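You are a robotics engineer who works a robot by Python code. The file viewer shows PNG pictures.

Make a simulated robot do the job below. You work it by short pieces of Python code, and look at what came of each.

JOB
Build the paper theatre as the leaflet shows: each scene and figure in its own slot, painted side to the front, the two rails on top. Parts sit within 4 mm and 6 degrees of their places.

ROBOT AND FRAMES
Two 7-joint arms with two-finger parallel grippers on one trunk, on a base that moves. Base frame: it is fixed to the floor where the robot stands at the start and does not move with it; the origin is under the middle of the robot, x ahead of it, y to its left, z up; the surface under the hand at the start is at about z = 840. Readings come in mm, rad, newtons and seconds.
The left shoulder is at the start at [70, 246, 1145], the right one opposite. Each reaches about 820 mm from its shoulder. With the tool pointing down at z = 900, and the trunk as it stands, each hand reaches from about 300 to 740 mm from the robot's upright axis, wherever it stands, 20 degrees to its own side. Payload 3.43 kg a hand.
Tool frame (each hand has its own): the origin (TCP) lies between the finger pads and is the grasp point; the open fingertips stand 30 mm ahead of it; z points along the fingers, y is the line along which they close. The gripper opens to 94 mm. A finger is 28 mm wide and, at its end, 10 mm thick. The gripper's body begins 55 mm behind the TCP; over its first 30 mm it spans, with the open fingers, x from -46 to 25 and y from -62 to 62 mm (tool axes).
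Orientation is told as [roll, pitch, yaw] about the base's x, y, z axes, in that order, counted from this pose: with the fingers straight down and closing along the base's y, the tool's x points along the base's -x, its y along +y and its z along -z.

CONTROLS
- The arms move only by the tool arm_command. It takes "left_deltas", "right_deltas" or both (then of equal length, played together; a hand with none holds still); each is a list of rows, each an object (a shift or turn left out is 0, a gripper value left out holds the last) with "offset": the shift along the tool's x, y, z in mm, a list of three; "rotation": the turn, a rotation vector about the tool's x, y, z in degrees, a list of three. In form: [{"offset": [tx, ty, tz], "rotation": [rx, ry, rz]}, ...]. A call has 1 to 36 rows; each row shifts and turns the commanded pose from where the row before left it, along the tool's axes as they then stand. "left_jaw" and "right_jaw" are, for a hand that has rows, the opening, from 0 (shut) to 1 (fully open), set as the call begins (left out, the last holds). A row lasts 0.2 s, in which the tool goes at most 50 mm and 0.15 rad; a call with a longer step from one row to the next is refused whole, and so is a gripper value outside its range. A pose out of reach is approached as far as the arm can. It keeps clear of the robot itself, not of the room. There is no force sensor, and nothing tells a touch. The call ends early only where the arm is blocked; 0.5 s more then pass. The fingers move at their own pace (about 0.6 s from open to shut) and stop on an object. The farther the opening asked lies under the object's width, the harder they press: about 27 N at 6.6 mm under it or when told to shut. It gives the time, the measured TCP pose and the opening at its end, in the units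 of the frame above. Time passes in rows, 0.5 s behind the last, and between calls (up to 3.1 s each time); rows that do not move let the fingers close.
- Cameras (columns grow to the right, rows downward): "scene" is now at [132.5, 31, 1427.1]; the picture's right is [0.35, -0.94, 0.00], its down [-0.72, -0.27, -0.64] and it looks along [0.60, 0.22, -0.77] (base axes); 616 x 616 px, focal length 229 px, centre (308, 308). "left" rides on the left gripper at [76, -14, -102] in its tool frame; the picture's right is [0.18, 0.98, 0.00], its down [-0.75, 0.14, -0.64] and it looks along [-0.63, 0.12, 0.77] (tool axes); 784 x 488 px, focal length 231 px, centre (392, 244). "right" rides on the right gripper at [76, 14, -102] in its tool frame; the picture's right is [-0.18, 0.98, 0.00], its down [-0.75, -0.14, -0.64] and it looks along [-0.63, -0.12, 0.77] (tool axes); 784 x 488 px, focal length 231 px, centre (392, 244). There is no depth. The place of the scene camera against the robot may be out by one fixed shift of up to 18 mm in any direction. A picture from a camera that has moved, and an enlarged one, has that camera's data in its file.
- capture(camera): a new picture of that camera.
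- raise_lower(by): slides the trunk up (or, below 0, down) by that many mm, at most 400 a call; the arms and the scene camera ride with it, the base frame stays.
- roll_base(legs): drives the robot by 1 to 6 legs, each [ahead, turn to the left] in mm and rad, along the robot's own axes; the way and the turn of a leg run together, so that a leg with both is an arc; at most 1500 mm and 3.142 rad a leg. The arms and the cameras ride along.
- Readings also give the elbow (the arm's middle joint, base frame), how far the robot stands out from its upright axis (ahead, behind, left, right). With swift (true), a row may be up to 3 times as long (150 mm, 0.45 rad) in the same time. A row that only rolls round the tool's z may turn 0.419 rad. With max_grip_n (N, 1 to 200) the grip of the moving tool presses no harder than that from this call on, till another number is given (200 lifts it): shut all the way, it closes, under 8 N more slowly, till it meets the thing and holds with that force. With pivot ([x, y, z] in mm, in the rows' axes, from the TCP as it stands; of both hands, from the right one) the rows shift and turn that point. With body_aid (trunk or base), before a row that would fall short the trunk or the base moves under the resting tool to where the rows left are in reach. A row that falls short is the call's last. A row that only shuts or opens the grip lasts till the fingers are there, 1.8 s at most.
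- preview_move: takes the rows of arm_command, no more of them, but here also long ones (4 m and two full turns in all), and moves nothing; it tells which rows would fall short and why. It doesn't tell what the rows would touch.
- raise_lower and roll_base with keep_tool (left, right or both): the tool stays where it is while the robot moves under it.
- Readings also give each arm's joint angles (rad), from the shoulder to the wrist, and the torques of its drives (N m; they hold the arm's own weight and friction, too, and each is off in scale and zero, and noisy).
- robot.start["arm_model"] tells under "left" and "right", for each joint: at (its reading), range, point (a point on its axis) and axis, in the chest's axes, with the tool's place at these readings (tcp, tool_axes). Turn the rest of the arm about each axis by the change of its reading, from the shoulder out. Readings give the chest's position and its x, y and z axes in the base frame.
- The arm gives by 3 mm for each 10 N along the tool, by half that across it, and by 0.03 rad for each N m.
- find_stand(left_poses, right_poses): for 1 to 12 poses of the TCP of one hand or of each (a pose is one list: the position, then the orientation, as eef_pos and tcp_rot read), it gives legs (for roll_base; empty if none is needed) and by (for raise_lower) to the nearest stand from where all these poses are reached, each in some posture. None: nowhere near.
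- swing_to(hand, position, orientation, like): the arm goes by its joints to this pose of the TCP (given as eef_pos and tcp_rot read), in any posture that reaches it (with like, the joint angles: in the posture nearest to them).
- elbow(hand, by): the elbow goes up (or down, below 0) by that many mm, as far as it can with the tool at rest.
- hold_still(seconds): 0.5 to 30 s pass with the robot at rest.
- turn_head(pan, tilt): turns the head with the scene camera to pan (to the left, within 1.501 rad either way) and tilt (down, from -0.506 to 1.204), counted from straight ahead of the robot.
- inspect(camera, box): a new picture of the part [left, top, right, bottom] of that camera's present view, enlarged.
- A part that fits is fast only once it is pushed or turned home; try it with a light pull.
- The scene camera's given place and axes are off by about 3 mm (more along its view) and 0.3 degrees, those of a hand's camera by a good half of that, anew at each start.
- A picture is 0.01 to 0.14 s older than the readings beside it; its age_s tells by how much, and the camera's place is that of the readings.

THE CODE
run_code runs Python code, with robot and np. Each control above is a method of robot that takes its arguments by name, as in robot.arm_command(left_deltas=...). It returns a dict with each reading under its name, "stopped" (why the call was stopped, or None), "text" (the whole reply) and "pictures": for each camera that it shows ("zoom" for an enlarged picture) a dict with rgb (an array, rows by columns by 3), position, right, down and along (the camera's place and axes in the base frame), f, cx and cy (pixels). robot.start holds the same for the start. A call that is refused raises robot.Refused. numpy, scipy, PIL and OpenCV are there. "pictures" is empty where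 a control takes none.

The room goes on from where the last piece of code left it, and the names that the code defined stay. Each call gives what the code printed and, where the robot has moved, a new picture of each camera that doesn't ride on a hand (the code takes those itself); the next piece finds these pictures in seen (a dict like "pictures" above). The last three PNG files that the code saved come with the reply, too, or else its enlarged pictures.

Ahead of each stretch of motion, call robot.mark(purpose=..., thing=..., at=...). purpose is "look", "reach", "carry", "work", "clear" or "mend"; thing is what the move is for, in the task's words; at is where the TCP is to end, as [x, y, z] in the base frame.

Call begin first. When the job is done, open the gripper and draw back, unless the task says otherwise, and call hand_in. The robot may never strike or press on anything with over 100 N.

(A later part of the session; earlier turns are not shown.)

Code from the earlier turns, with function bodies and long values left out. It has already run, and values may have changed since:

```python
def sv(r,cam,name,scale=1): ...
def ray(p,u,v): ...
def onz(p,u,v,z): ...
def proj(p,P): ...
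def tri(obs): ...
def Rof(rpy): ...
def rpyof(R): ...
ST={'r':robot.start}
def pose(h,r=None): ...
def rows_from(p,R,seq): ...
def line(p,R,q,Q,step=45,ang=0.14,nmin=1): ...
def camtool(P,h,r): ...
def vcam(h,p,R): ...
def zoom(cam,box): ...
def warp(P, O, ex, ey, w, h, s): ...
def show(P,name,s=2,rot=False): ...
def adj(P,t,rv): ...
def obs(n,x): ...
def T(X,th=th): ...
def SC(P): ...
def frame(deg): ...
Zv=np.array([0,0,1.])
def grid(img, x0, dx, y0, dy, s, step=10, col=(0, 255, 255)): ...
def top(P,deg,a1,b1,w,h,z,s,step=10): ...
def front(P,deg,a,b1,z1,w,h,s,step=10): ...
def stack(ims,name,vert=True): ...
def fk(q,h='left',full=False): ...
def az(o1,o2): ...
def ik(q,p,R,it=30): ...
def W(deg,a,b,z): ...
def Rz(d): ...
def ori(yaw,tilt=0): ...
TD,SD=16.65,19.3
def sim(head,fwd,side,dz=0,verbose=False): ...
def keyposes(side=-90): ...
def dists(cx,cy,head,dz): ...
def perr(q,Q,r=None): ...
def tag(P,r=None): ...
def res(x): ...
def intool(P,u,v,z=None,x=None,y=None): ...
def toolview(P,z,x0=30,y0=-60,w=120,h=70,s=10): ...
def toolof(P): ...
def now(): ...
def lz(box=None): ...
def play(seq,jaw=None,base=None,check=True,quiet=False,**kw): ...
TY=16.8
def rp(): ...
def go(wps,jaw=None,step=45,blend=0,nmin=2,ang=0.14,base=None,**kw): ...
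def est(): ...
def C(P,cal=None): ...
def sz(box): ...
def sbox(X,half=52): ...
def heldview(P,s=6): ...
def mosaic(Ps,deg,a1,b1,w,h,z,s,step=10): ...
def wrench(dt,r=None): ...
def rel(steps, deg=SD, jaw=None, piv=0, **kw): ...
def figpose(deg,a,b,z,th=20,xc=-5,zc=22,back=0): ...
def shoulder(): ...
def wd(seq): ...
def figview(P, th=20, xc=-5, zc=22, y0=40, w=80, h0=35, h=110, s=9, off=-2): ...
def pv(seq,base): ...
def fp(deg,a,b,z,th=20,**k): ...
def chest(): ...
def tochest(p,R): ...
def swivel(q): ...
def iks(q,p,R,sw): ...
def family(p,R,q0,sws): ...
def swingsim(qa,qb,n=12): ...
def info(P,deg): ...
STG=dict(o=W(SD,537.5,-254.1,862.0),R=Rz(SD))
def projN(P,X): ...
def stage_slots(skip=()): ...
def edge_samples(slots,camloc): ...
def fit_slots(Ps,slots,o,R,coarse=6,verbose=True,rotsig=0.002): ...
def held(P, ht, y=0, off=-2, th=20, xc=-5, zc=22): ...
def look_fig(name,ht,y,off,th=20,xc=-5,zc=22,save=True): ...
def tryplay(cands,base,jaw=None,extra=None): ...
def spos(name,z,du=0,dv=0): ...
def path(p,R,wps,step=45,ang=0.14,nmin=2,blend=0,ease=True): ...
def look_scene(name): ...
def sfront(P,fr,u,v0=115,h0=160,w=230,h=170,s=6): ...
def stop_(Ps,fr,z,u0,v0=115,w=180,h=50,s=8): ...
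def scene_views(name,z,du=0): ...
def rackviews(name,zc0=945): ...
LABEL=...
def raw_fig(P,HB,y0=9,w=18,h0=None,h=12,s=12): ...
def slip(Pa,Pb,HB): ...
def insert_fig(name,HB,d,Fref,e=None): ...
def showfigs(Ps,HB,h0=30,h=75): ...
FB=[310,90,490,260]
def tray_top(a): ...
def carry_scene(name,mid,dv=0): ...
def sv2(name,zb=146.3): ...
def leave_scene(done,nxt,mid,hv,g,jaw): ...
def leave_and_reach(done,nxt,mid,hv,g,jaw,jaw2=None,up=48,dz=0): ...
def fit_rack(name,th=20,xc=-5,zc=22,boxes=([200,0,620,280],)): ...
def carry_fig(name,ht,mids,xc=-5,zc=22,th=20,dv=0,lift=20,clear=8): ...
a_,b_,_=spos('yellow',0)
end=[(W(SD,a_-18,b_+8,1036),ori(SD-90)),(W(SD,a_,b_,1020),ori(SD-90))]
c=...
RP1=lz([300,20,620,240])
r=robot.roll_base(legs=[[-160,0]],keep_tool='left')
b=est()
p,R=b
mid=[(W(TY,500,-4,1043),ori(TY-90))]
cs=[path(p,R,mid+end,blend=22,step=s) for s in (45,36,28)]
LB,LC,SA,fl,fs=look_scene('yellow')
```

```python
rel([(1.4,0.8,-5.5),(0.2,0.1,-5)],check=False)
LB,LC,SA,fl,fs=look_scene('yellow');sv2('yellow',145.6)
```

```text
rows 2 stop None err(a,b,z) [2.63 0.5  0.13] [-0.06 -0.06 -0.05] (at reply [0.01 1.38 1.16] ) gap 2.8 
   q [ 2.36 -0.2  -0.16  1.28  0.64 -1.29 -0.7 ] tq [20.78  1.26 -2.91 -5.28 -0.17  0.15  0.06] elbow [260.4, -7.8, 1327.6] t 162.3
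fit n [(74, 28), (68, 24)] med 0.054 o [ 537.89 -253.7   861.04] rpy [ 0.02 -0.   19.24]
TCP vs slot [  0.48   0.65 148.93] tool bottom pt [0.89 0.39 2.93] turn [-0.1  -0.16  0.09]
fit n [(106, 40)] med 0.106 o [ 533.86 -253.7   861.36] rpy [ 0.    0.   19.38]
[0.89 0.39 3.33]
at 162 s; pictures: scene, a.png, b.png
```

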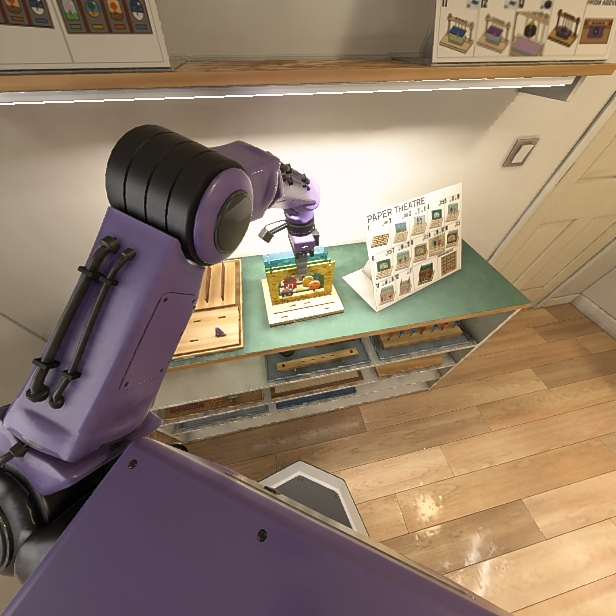

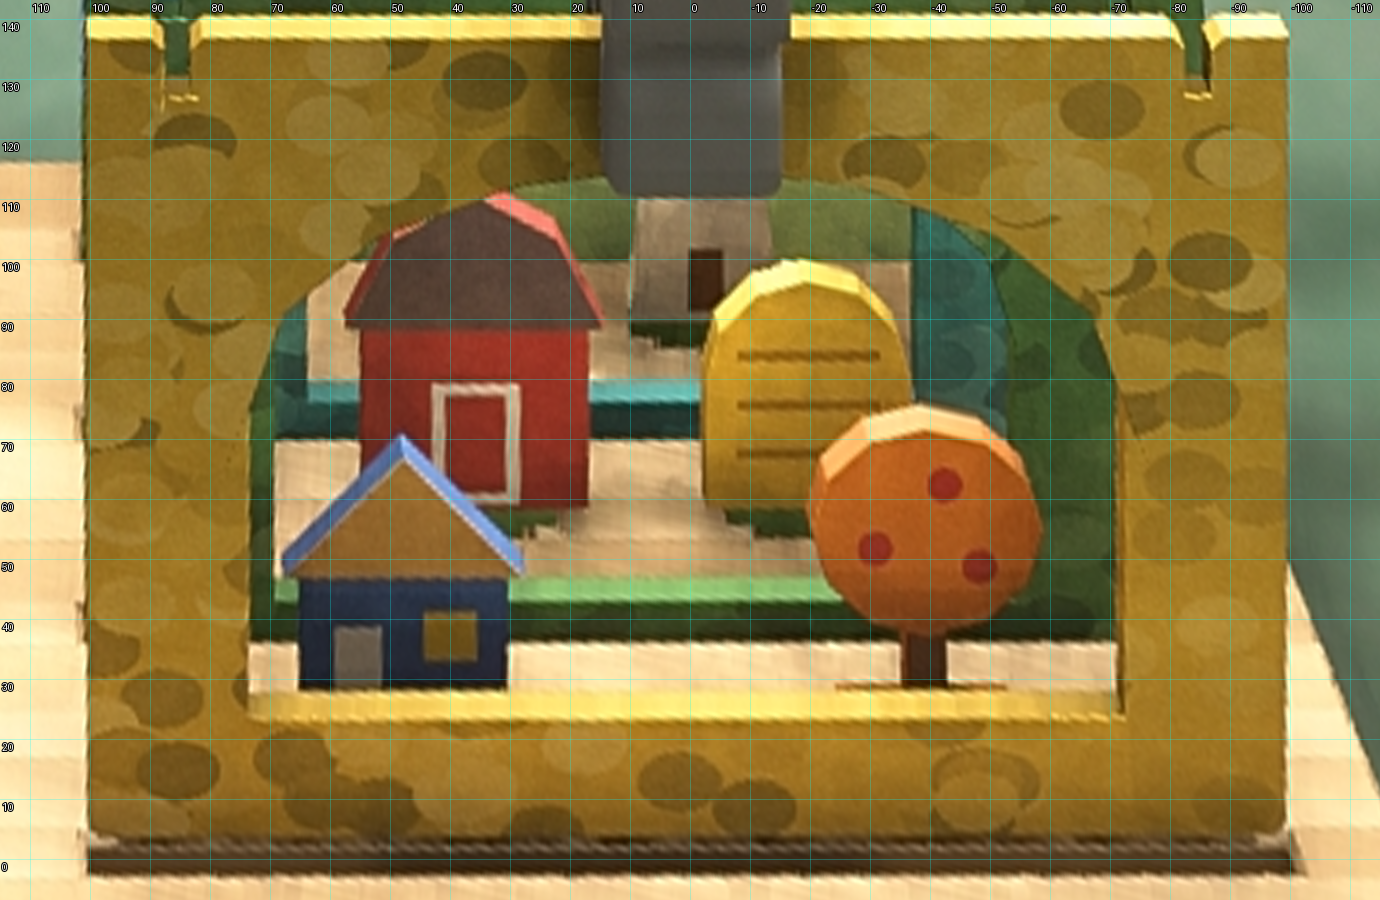

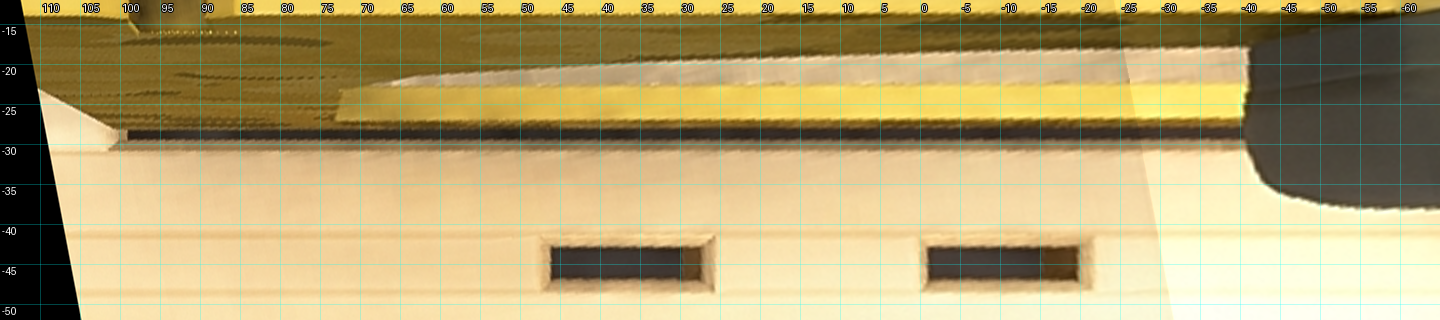

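```python
rel([(-0.75,-0.55,-0.6),(0,0,-3.6),(0,0,-4.2)],check=False)
LB,LC,SA,fl,fs=look_scene('yellow');sv2('yellow',145.6)
```

```text
rows 3 stop None err(a,b,z) [ 0.73 -0.3   1.76] [-0.42  0.03  0.08] (at reply [-0.31 -0.13  1.02] ) gap 2.8 
   q [ 2.34 -0.19 -0.15  1.29  0.64 -1.27 -0.71] tq [19.42  0.93 -1.85 -4.66  0.    0.46  0.13] elbow [260.7, -13.6, 1324.4] t 163.5
fit n [(74, 24), (68, 24)] med 0.046 o [ 536.96 -253.67  862.48] rpy [ 0.01 -0.   19.4 ]
TCP vs slot [  0.09   0.27 141.36] tool bottom pt [ 0.27 -0.91 -4.63] turn [-0.47 -0.07  0.02]
fit n [(106, 40)] med 0.107 o [ 534.12 -253.84  861.05] rpy [-0.   -0.   19.38]
[ 0.27 -0.91 -4.23]
at 164 s; pictures: scene, a.png, b.png
```

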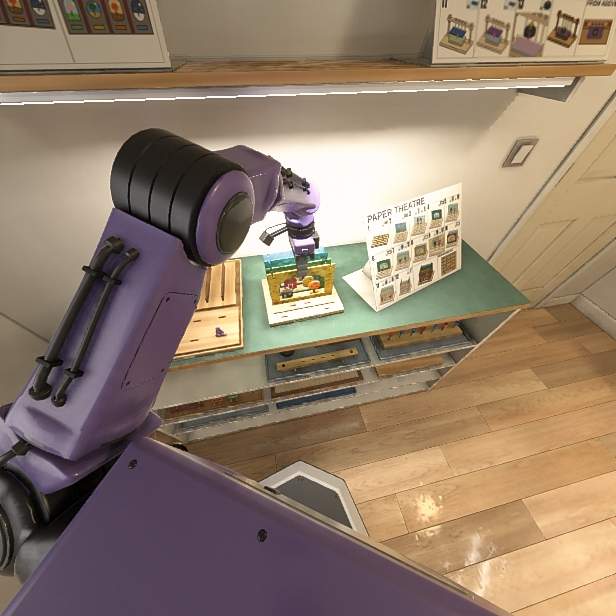

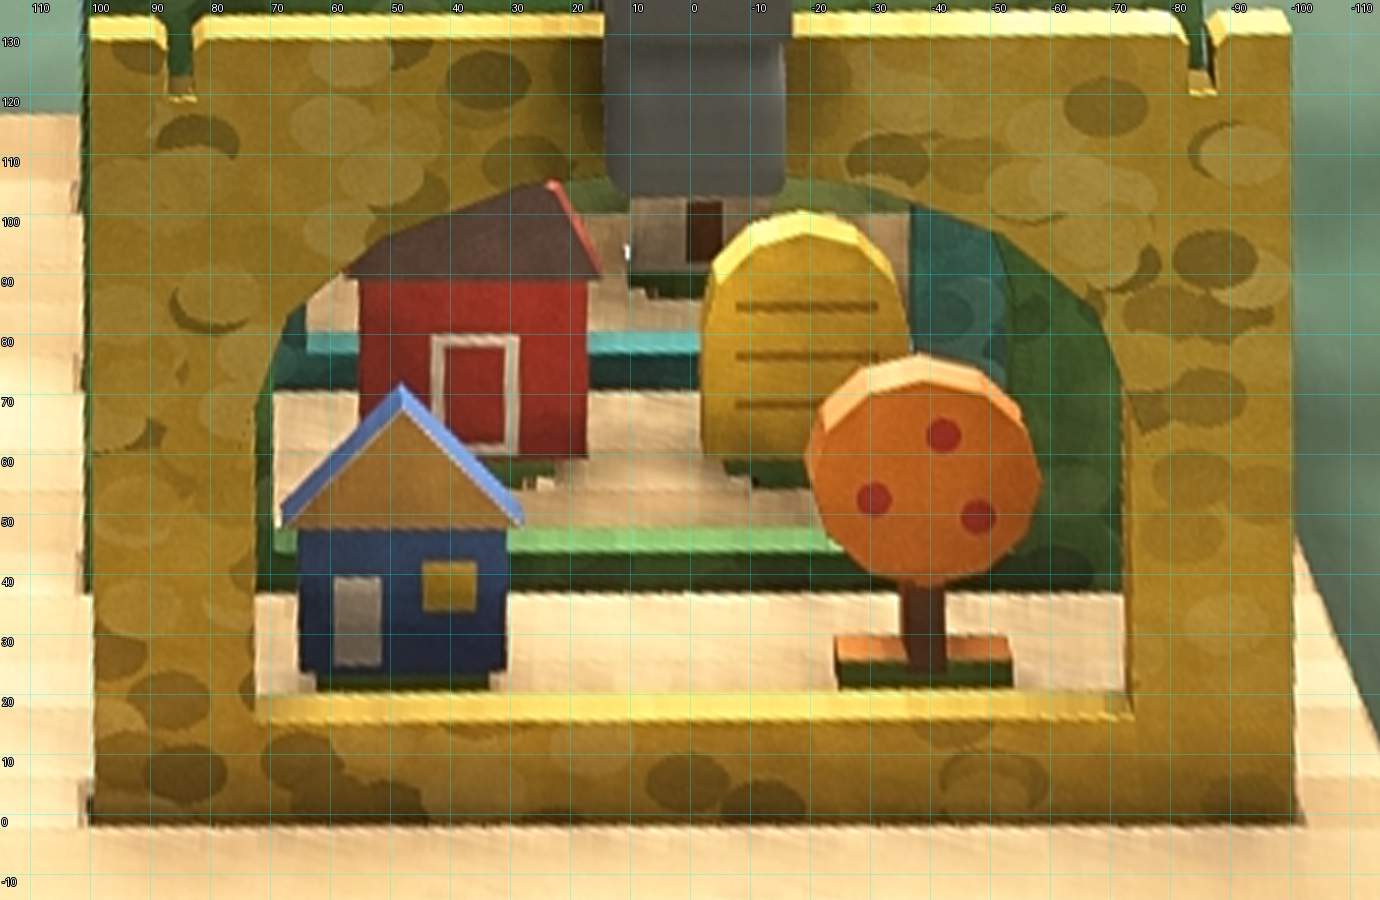

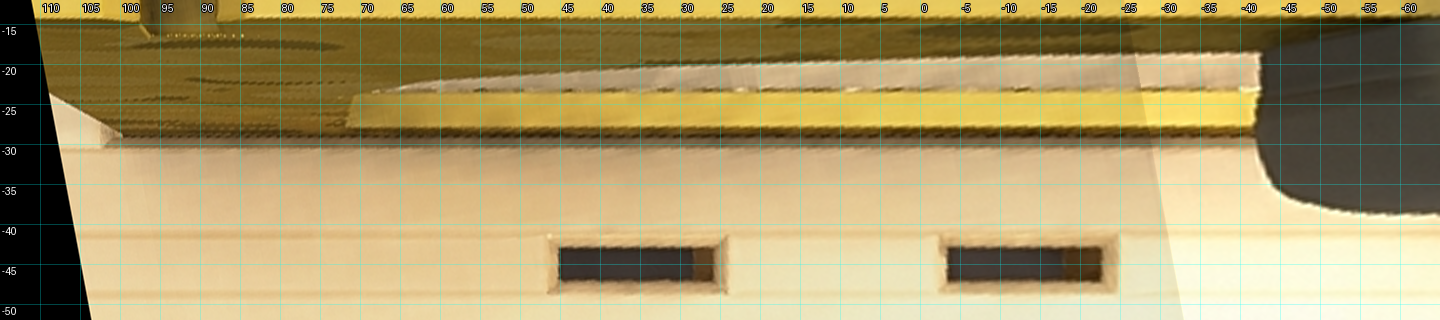

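```python
rel([(0,0.7,0,0.3,0,0),(0,0,-2),(0,0,-2)],piv=146,check=False)
LB,LC,SA,fl,fs=look_scene('yellow');sv2('yellow',145.6)
```

```text
rows 3 stop None err(a,b,z) [ 1.11 -0.2  -2.76] [ 0.34  0.09 -0.14] (at reply [ 1.32 -1.29 -2.67] ) gap 2.8 
   q [ 2.33 -0.2  -0.16  1.28  0.63 -1.27 -0.71] tq [22.31  1.39 -3.18 -5.52 -0.24  0.18  0.13] elbow [264.0, -11.2, 1317.2] t 164.7
fit n [(72, 27), (70, 24)] med 0.047 o [ 537.01 -253.13  861.97] rpy [ 0.01 -0.   19.28]
TCP vs slot [  0.62  -0.51 134.74] tool bottom pt [  0.66   0.24 -11.26] turn [ 0.29 -0.01 -0.06]
fit n [(106, 39)] med 0.103 o [ 533.79 -253.54  861.37] rpy [ 0.   0.  19.4]
[  0.66   0.24 -10.86]
at 165 s; pictures: scene, a.png, b.png
```

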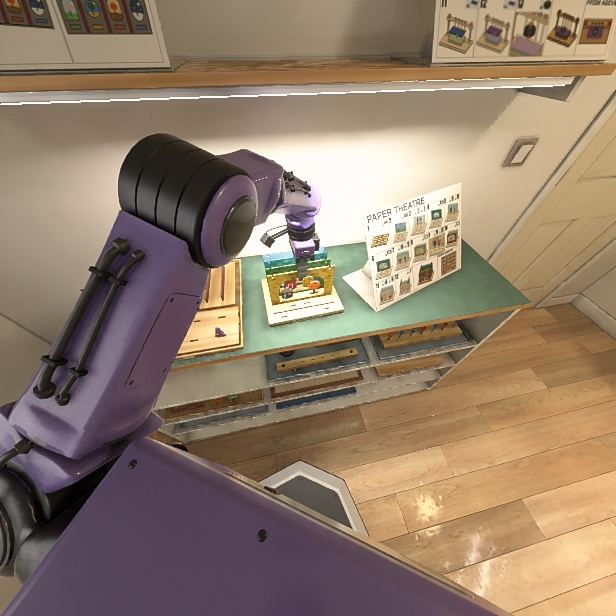

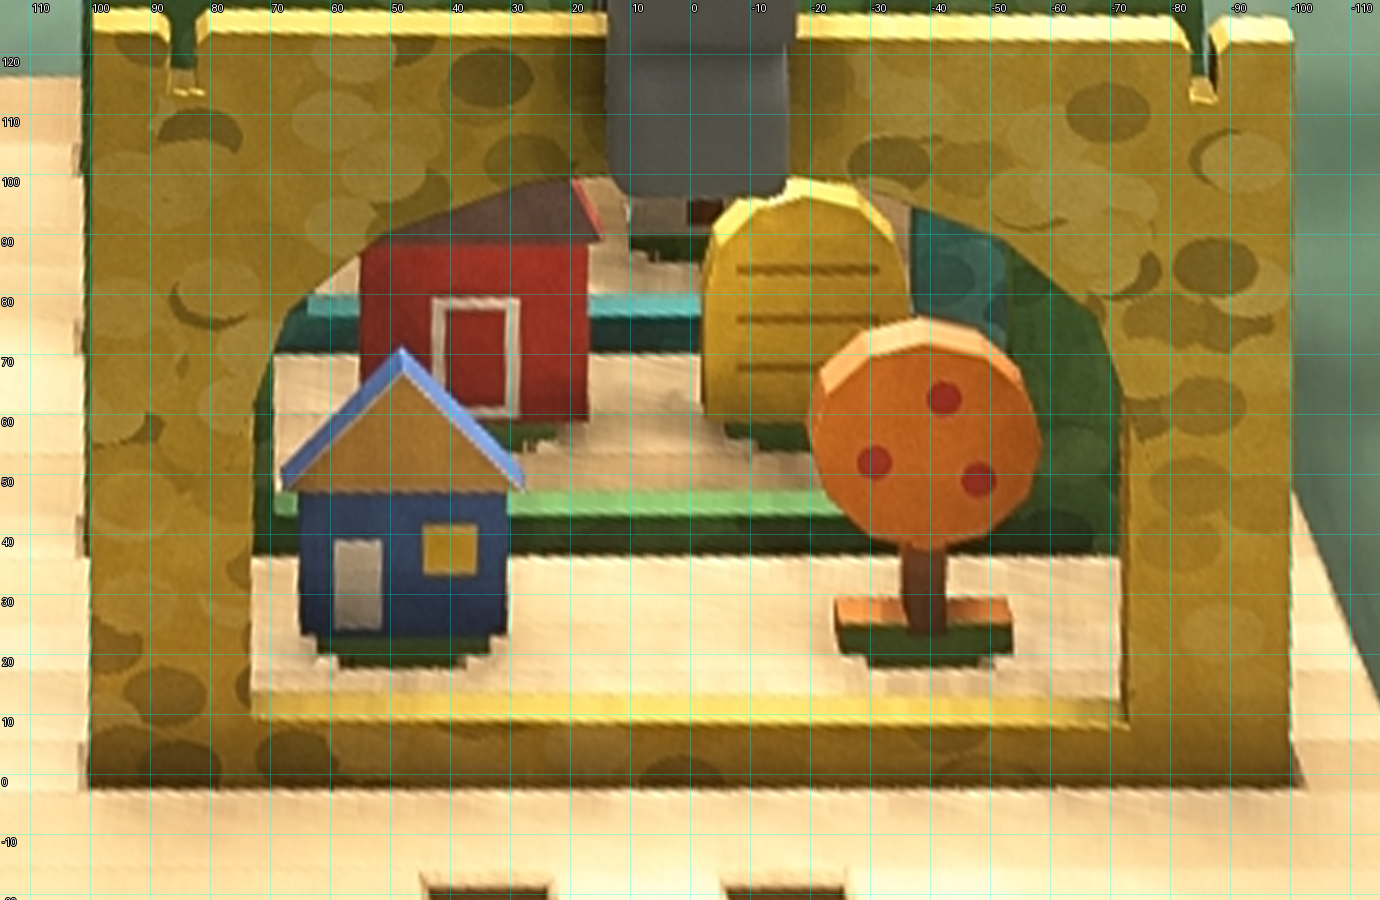

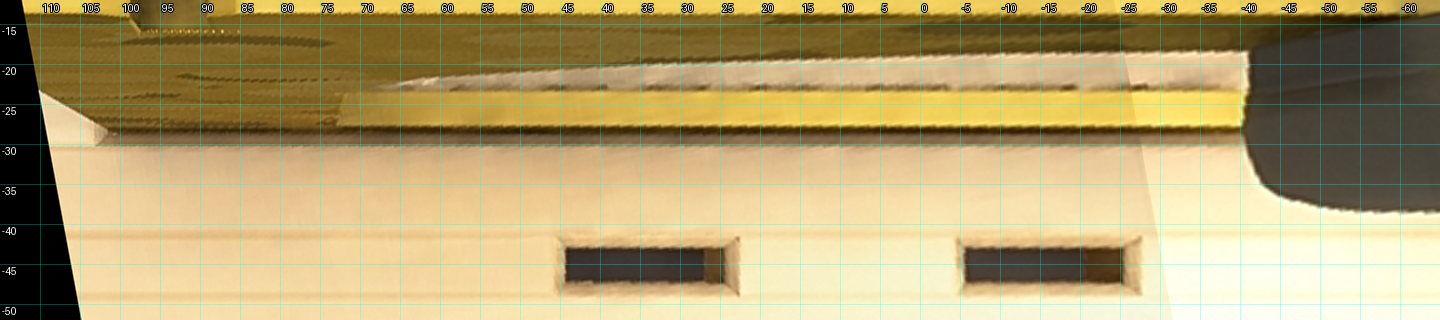

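```python
rel([(-0.5,0,-1.2,-0.25,0,0),(0,0,-1.4)],piv=146,check=False)
LB,LC,SA,fl,fs=look_scene('yellow');sv2('yellow',145.6)
```

```text
rows 2 stop None err(a,b,z) [-0.05 -0.77  0.32] [ 0.17 -0.07  0.01] (at reply [-0.77 -0.93 -0.05] ) gap 2.8 
   q [ 2.33 -0.2  -0.16  1.28  0.63 -1.26 -0.71] tq [21.21  0.91 -2.92 -5.5  -0.2   0.26  0.13] elbow [264.0, -11.2, 1317.2] t 165.5
fit n [(72, 25), (70, 24)] med 0.055 o [ 536.87 -254.03  861.9 ] rpy [ 0.09 -0.03 19.23]
TCP vs slot [  0.34  -0.14 132.59] tool bottom pt [  0.55   0.33 -13.41] turn [ 0.18 -0.08 -0.02]
fit n [(106, 40)] med 0.124 o [ 533.92 -253.74  861.34] rpy [-0.    0.   19.39]
[  0.55   0.33 -13.01]
at 166 s; pictures: scene, a.png, b.png
```

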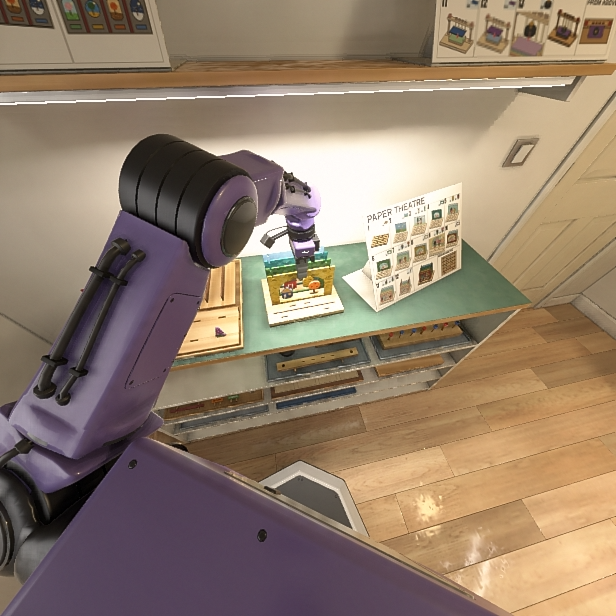

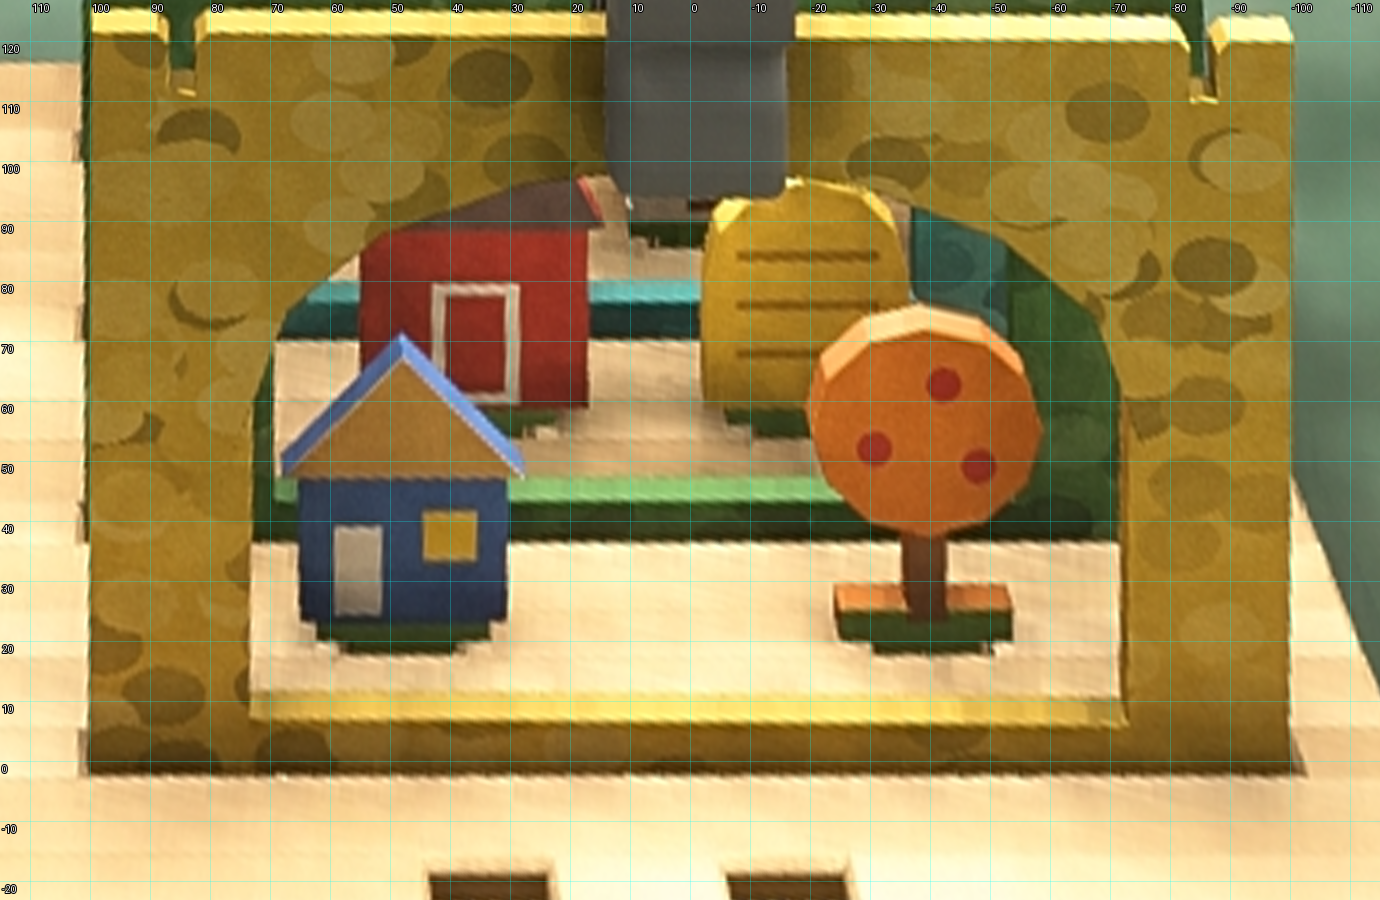

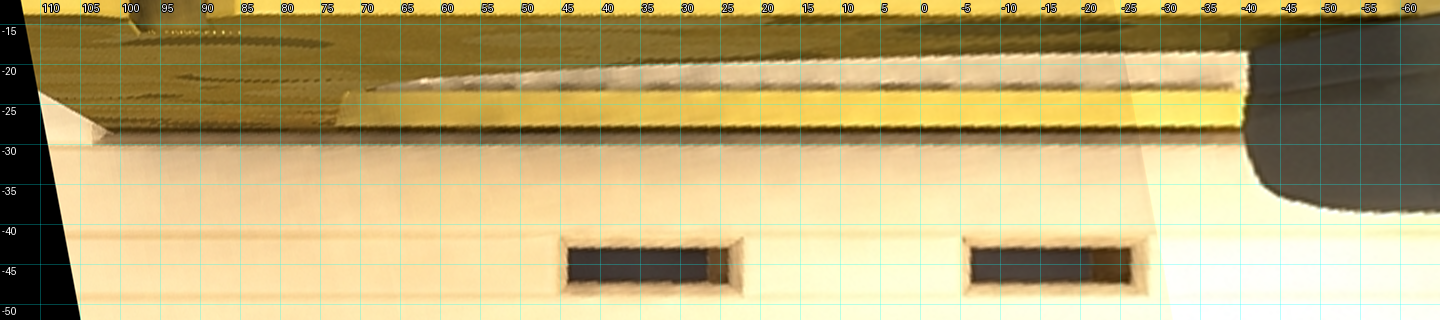

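```python
g=fp(TY,430.5,329,886);hv=fp(TY,430.5,329,886,back=38)
b=est();p,R=b
mids=[[(W(TY,485,-120,1042),ori(TY-68,2)),(W(TY,440,190,1005),ori(TY-14,10))],
      [(W(TY,500,-120,1042),ori(TY-68,0)),(W(TY,465,190,1010),ori(TY-14,4))]]
for mid in mids:
    for s in (45,34):
        c=path(*b,[(p+Zv*44,R)]+mid+[hv],blend=16,step=s);print(len(c),pv(c+[g],b))
```

```text
17 every row is in reach
22 every row is in reach
17 every row is in reach
22 every row is in reach
at 166 s; pictures: scene
```

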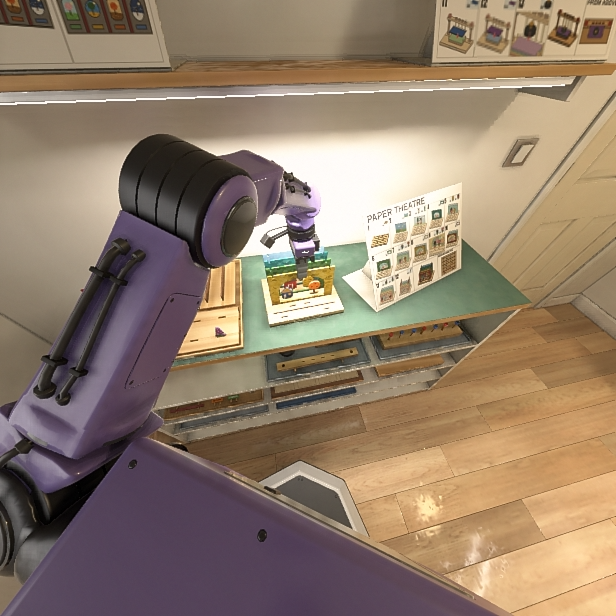

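```python
leave_scene('yellow','sheep',mids[0],hv,g,jaw=36)
LB=rackviews('sheep',zc0=925)
SA=sz(sbox(STG['o']+STG['R']@np.array([-50,0,45]),60));fs=fit_slots([SA],stage_slots(),STG['o'],STG['R'],coarse=7,rotsig=0.0005)
sfront(SA,fs,-29).save('b.png')
```

```text
rows 1 stop None err(a,b,z) [0.3  0.59 0.37] [-0.38  0.08  0.18] (at reply [-0.5   1.76  0.01] ) gap 23.7 
   q [ 2.33 -0.2  -0.15  1.29  0.63 -1.26 -0.72] tq [20.59  0.9  -2.83 -5.61 -0.14 -0.07  0.15] elbow [264.6, -9.5, 1320.4] t 166.3
rows 17 stop None err(a,b,z) [-1.15 -0.54  1.23] [0.08 0.04 0.09] (at reply [-1.95 -0.52  1.43] ) gap 35.8 
   q [ 2.67  0.37 -1.31  2.13  1.41 -0.72 -1.58] tq [ 5.77 -7.54 -3.36 -3.78  0.31 -0.05  0.07] elbow [212.2, 192.7, 1375.0] t 170.1
tcp [404.15 328.43 941.9 ] cam [ 296.81  313.51 1011.52] rpy [  0.08 -19.96  16.86] [  0.17 -19.88  16.79]
fit n [(106, 40)] med 0.109 o [ 534.17 -253.77  861.03] rpy [ 0.    0.   19.42]
at 170 s; pictures: scene, a.png, b.png
```

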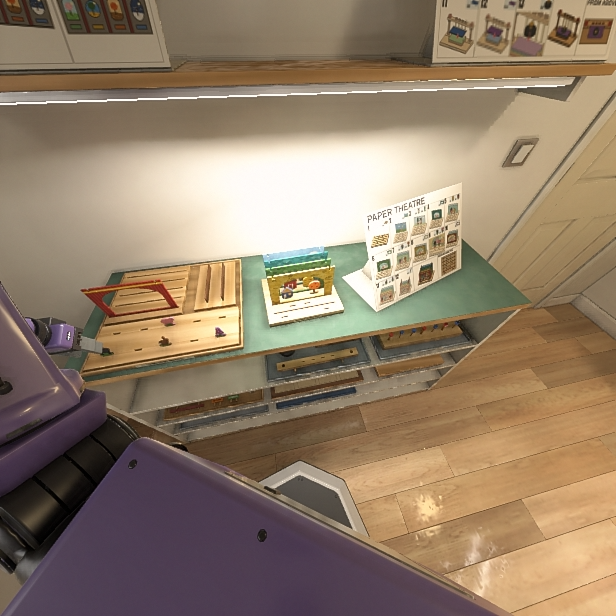

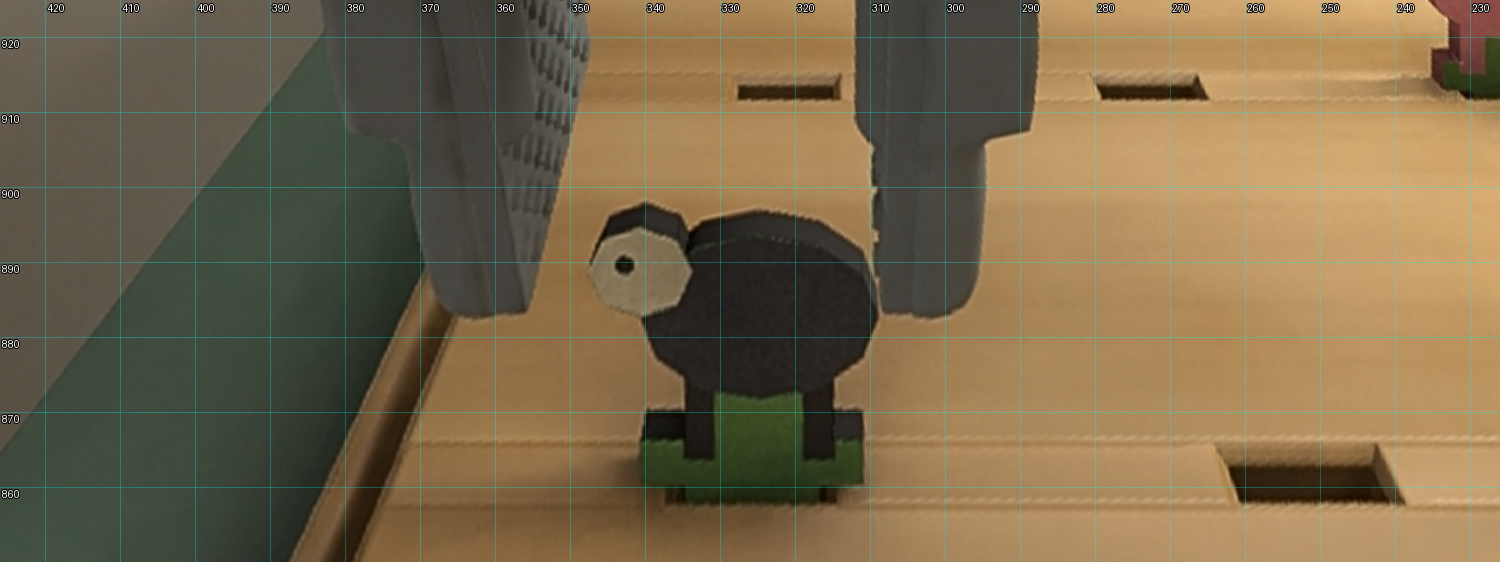

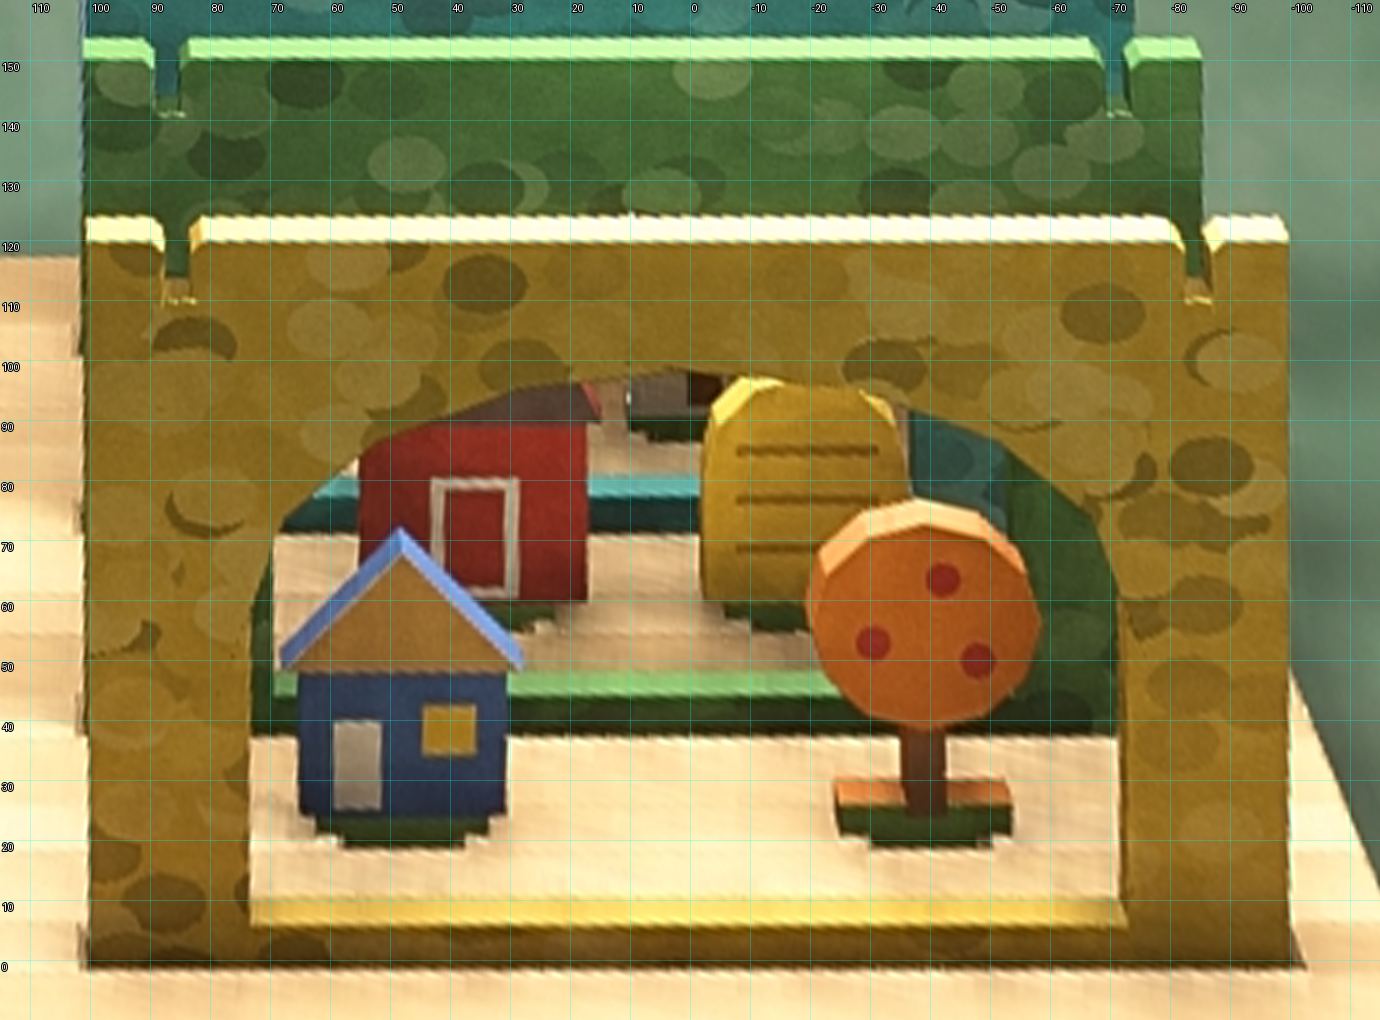

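```python
go([fp(TY,429.6,328.3,886)],jaw=49,step=14,base=LB['tool'])
F0=lz(FB);info(F0,TY);figview(F0,20,-5,22,y0=35,w=70,h=120).save('a.png')
```

```text
rows 5 stop None err(a,b,z) [ 2.64  1.34 -0.32] [0.12 0.02 0.22] (at reply [ 1.09  0.67 -0.16] ) gap 49.0 
   q [ 2.65  0.49 -1.23  2.06  1.46 -0.62 -1.67] tq [ 6.41 -7.37 -2.86 -3.73  0.32  0.13  0.06] elbow [218.8, 221.9, 1353.6] t 171.5
tcp [419.99 329.69 904.64] cam [312.66 314.46 974.22] rpy [  0.13 -19.98  16.98] [  0.17 -19.88  16.79]
at 172 s; pictures: scene, a.png
```

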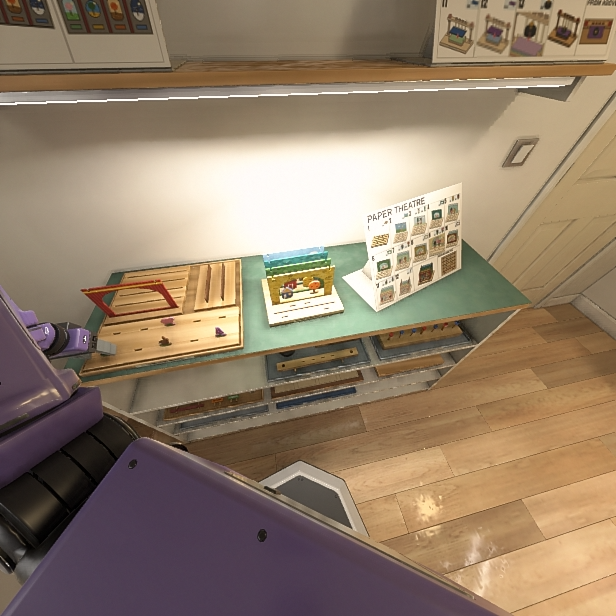

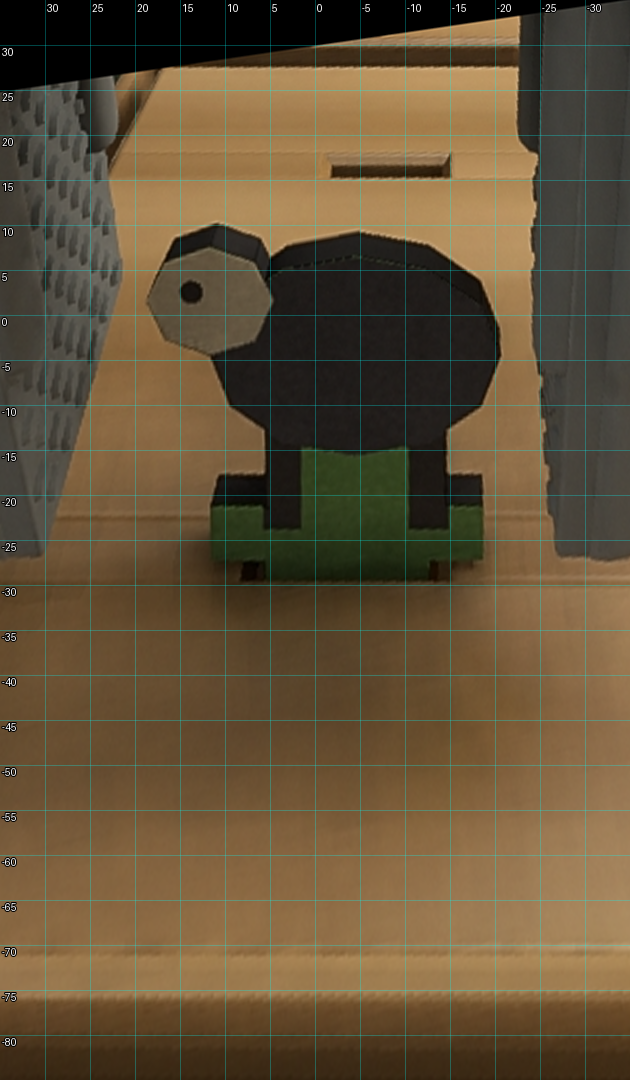

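```python
rel([(-0.8,-0.8,0)],deg=TY,jaw=0,check=False)
c,fr,_=fit_rack('sheep')
F1=lz(FB);figview(F1,20,-5,22,y0=35,w=70,h=120,off=-2-c[0]).save('a.png')
```

```text
rows 1 stop None err(a,b,z) [-0.02  0.82 -0.18] [ 0.11 -0.3   0.07] (at reply [-1.94 -0.48  0.68] ) gap 37.6 
   q [ 2.66  0.49 -1.23  2.07  1.47 -0.61 -1.68] tq [ 5.88 -7.15 -2.96 -3.33 -0.01 -0.07  0.08] elbow [217.6, 222.1, 1356.5] t 172.7
fit n [(24, 12)] med 0.082 o [437.8  158.34 859.32] rpy [ 0.   -0.   16.74]
contact point vs rack slot [ 0.04  2.21 26.3 ] => off -2.04 turn [ 0.26 -0.22  0.26]
at 173 s; pictures: scene, a.png
```

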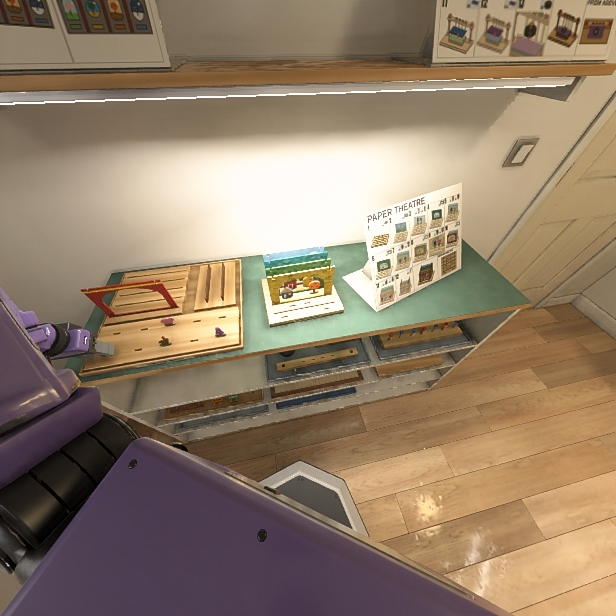

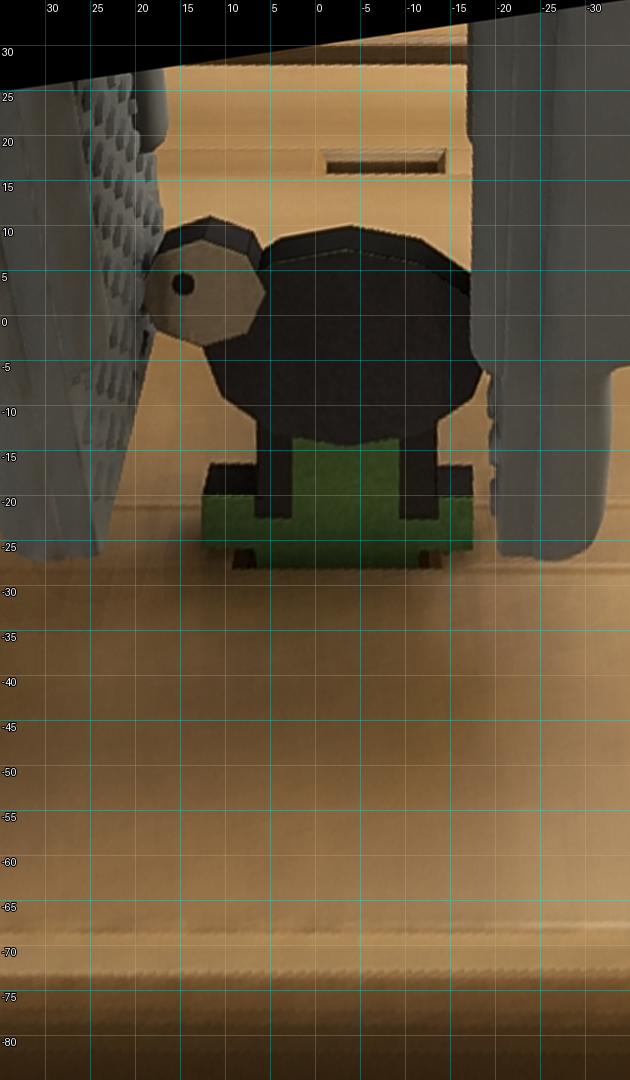

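```python
def carry_fig(name,ht,mids,xc=-5,zc=22,th=20,dv=0,lift=20,clear=8,du=-2):
    b=est();p,R=b;zs=861.6-ht
    robot.mark(purpose='carry',thing=LABEL[name],at=list(map(float,fp(SD,*spos(name,zs-14,dv=dv),th,xc=xc,zc=zc)[0])))
    end=[fp(SD,*spos(name,zs+clear+14,du=-14,dv=dv),th,xc=xc,zc=zc),fp(SD,*spos(name,zs+clear,du=du,dv=dv),th,xc=xc,zc=zc)]
    cs=[path(p,R,[(p+Zv*lift,R)],step=10,ease=False)+path(p+Zv*lift,R,mid+end,blend=14,step=s) for s in (45,34,26) for mid in mids]
    return tryplay([c for c in cs if len(c)<=34],b,extra=[fp(SD,*spos(name,z,dv=dv),th,xc=xc,zc=zc) for z in (zs,zs-14)])
mids=[[fp(TY,455,290,945,t1),fp(TY,466,150,950,t2),fp(TY,468,-20,948,t2),fp(SD,465,-140,935,t3)] for t1,t2,t3 in ((18,16,20),(14,8,16),(10,2,12))]
carry_fig('sheep',-40.5,mids,dv=2.4)
d,e,F=look_fig('sheep',-40.5,-2.4,-2.04)
```

```text
skip 19 left hand would fall short: row 13 (row 13: the arm would meet the robot's body; short by 11.0 mm and 0.0 rad; another posture of the arm reaches the last pose; with body
skip 19 left hand would fall short: row 15 (row 15: the arm would meet the robot's body; short by 20.0 mm and 0.035 rad; another posture of the arm reaches the last pose; with bo
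skip 19 left hand would fall short: row 16 (row 16: the arm would meet the robot's body; short by 31.0 mm and 0.052 rad; another posture of the arm reaches the last pose; with bo
skip 23 left hand would fall short: row 16 (row 16: the arm would meet the robot's body; short by 21.0 mm and 0.017 rad; another posture of the arm reaches the last pose; with bo
skip 23 left hand would fall short: row 18 (row 18: the arm would meet the robot's body; short by 23.0 mm and 0.035 rad; another posture of the arm reaches the last pose; with bo
skip 23 left hand would fall short: row 19 (row 19: the arm would meet the robot's body; short by 33.0 mm and 0.052 rad; another posture of the arm reaches the last pose; with bo
skip 28 left hand would fall short: row 21 (row 21: the arm would meet the robot's body; short by 15.0 mm and 0.017 rad; another posture of the arm reaches the last pose; with bo
skip 28 left hand would fall short: row 24 (row 24: the arm would meet the robot's body; short by 25.0 mm and 0.017 rad; another posture of the arm reaches the last pose; with bo
skip 28 left hand would fall short: row 24 (row 24: the arm would meet the robot's body; short by 6.0 mm and 0.017 rad; another posture of the arm reaches the last pose; with bod
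Traceback (most recent call last):
  File "code114", line 8, in <module>
    carry_fig('sheep',-40.5,mids,dv=2.4)
    ~~~~~~~~~^^^^^^^^^^^^^^^^^^^^^^^^^^^
  File "code114", line 6, in carry_fig
    return tryplay([c for c in cs if len(c)<=34],b,extra=[fp(SD,*spos(name,z,dv=dv),th,xc=xc,zc=zc) for z in (zs,zs-14)])
  File "code54", line 7, in tryplay
    raise RuntimeError('no path')
RuntimeError: no path
at 173 s; pictures: scene
```

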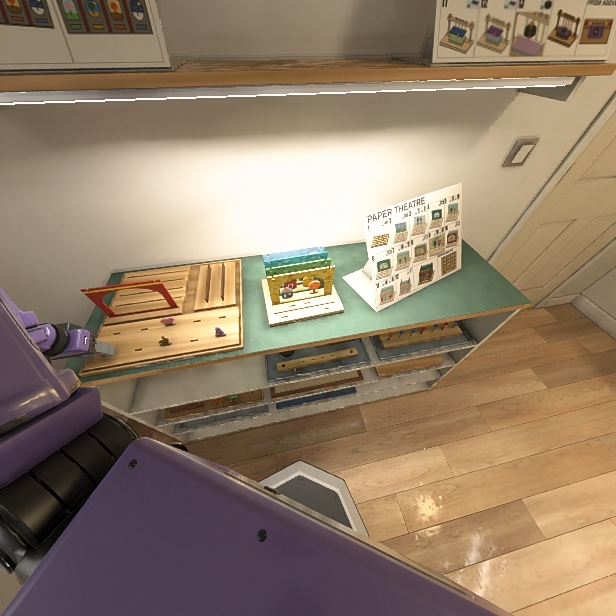

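```python
b=est();p,R=b;zs=861.6+40.5;dv=2.4
end=[fp(SD,*spos('sheep',zs+22,du=-14,dv=dv)),fp(SD,*spos('sheep',zs+8,du=-2,dv=dv))]
ex=[fp(SD,*spos('sheep',z,dv=dv)) for z in (zs,zs-14)]
import itertools
ok=[]
for a1,a2,t2,z2,t3 in itertools.product((480,505),(505,540),(12,2),(955,),(18,8)):
    mid=[fp(TY,a1,280,950,14),fp(TY,505,130,z2+5,t2),fp(TY,a2,0,z2,t2),fp(SD,478,-120,940,t3)]
    for s in (45,30):
        c=path(p,R,[(p+Zv*20,R)],step=10,ease=False)+path(p+Zv*20,R,mid+end,blend=14,step=s)
        t=pv(c+ex,b);print(a1,a2,t2,t3,s,len(c),t[:110])
        if t.startswith('every'): ok.append((a1,a2,t2,t3,s))
print(wd(c))
```

```text
480 505 12 18 45 19 left hand would fall short: row 14 (row 14: the arm would meet the robot's body; short by 10.0 mm and 0.017 ra
480 505 12 18 30 25 left hand would fall short: row 19 (row 19: the arm would meet the robot's body; short by 10.0 mm and 0.017 ra
480 505 12 8 45 19 left hand would fall short: row 15 (row 15: the arm would meet the robot's body; short by 10.0 mm and 0.017 ra
480 505 12 8 30 25 left hand would fall short: row 21 (row 21: the arm would meet the robot's body; short by 18.0 mm and 0.035 ra
480 505 2 18 45 19 left hand would fall short: row 15 (row 15: the arm would meet the robot's body; short by 41.0 mm and 0.035 ra
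480 505 2 18 30 25 left hand would fall short: row 19 (row 19: the arm would meet the robot's body; short by 11.0 mm and 0.017 ra
480 505 2 8 45 19 left hand would fall short: row 16 (row 16: the arm would meet the robot's body; short by 30.0 mm and 0.07 rad
480 505 2 8 30 25 left hand would fall short: row 22 (row 22: the arm would meet the robot's body; short by 30.0 mm and 0.07 rad
480 540 12 18 45 19 left hand would fall short: row 15 (row 15: the arm would meet the robot's body; short by 43.0 mm and 0.017 ra
480 540 12 18 30 26 left hand would fall short: row 20 (row 20: the arm would meet the robot's body; short by 9.0 mm and 0.017 rad
480 540 12 8 45 19 left hand would fall short: row 16 (row 16: the arm would meet the robot's body; short by 44.0 mm and 0.087 ra
480 540 12 8 30 26 left hand would fall short: row 23 (row 23: the arm would meet the robot's body; short by 27.0 mm and 0.07 rad
480 540 2 18 45 19 left hand would fall short: row 14 (row 14: the arm would meet the robot's body; short by 31.0 mm and 0.087 ra
480 540 2 18 30 26 left hand would fall short: row 20 (row 20: the arm would meet the robot's body; short by 28.0 mm and 0.07 rad
480 540 2 8 45 19 left hand would fall short: row 15 (row 15: the arm would meet the robot's body; short by 20.0 mm and 0.035 ra
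480 540 2 8 30 26 left hand would fall short: row 22 (row 22: the arm would meet the robot's body; short by 30.0 mm and 0.07 rad
505 505 12 18 45 19 left hand would fall short: row 14 (row 14: the arm would meet the robot's body; short by 9.0 mm and 0.017 rad
505 505 12 18 30 26 left hand would fall short: row 20 (row 20: the arm would meet the robot's body; short by 19.0 mm and 0.017 ra
505 505 12 8 45 19 left hand would fall short: row 16 (row 16: the arm would meet the robot's body; short by 45.0 mm and 0.087 ra
505 505 12 8 30 26 left hand would fall short: row 22 (row 22: the arm would meet the robot's body; short by 9.0 mm and 0.017 rad
505 505 2 18 45 19 left hand would fall short: row 15 (row 15: the arm would meet the robot's body; short by 42.0 mm and 0.052 ra
505 505 2 18 30 26 left hand would fall short: row 21 (row 21: the arm would meet the robot's body; short by 28.0 mm and 0.017 ra
505 505 2 8 45 19 left hand would fall short: row 16 (row 16: the arm would meet the robot's body; short by 33.0 mm and 0.07 rad
505 505 2 8 30 26 left hand would fall short: row 22 (row 22: the arm would meet the robot's body; short by 9.0 mm and 0.017 rad
505 540 12 18 45 20 left hand would fall short: row 15 (row 15: the arm would meet the robot's body; short by 11.0 mm and 0.017 ra
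505 540 12 18 30 26 left hand would fall short: row 21 (row 21: the arm would meet the robot's body; short by 30.0 mm and 0.017 ra
505 540 12 8 45 20 left hand would fall short: row 17 (row 17: the arm would meet the robot's body; short by 37.0 mm and 0.087 ra
505 540 12 8 30 26 left hand would fall short: row 22 (row 22: the arm would meet the robot's body; short by 9.0 mm and 0.017 rad
505 540 2 18 45 20 left hand would fall short: row 15 (row 15: the arm would meet the robot's body; short by 11.0 mm and 0.017 ra
505 540 2 18 30 27 left hand would fall short: row 21 (row 21: the arm would meet the robot's body; short by 18.0 mm and 0.035 ra
505 540 2 8 45 20 left hand would fall short: row 16 (row 16: the arm would meet the robot's body; short by 11.0 mm and 0.017 ra
505 540 2 8 30 26 left hand would fall short: row 22 (row 22: the arm would meet the robot's body; short by 28.0 mm and 0.052 ra
[370, 369, 368, 374, 387, 402, 414, 410, 407, 407, 409, 413, 419, 426, 436, 446, 438, 425, 415, 407, 408, 415, 424, 433, 436, 437]
at 173 s; pictures: scene
```

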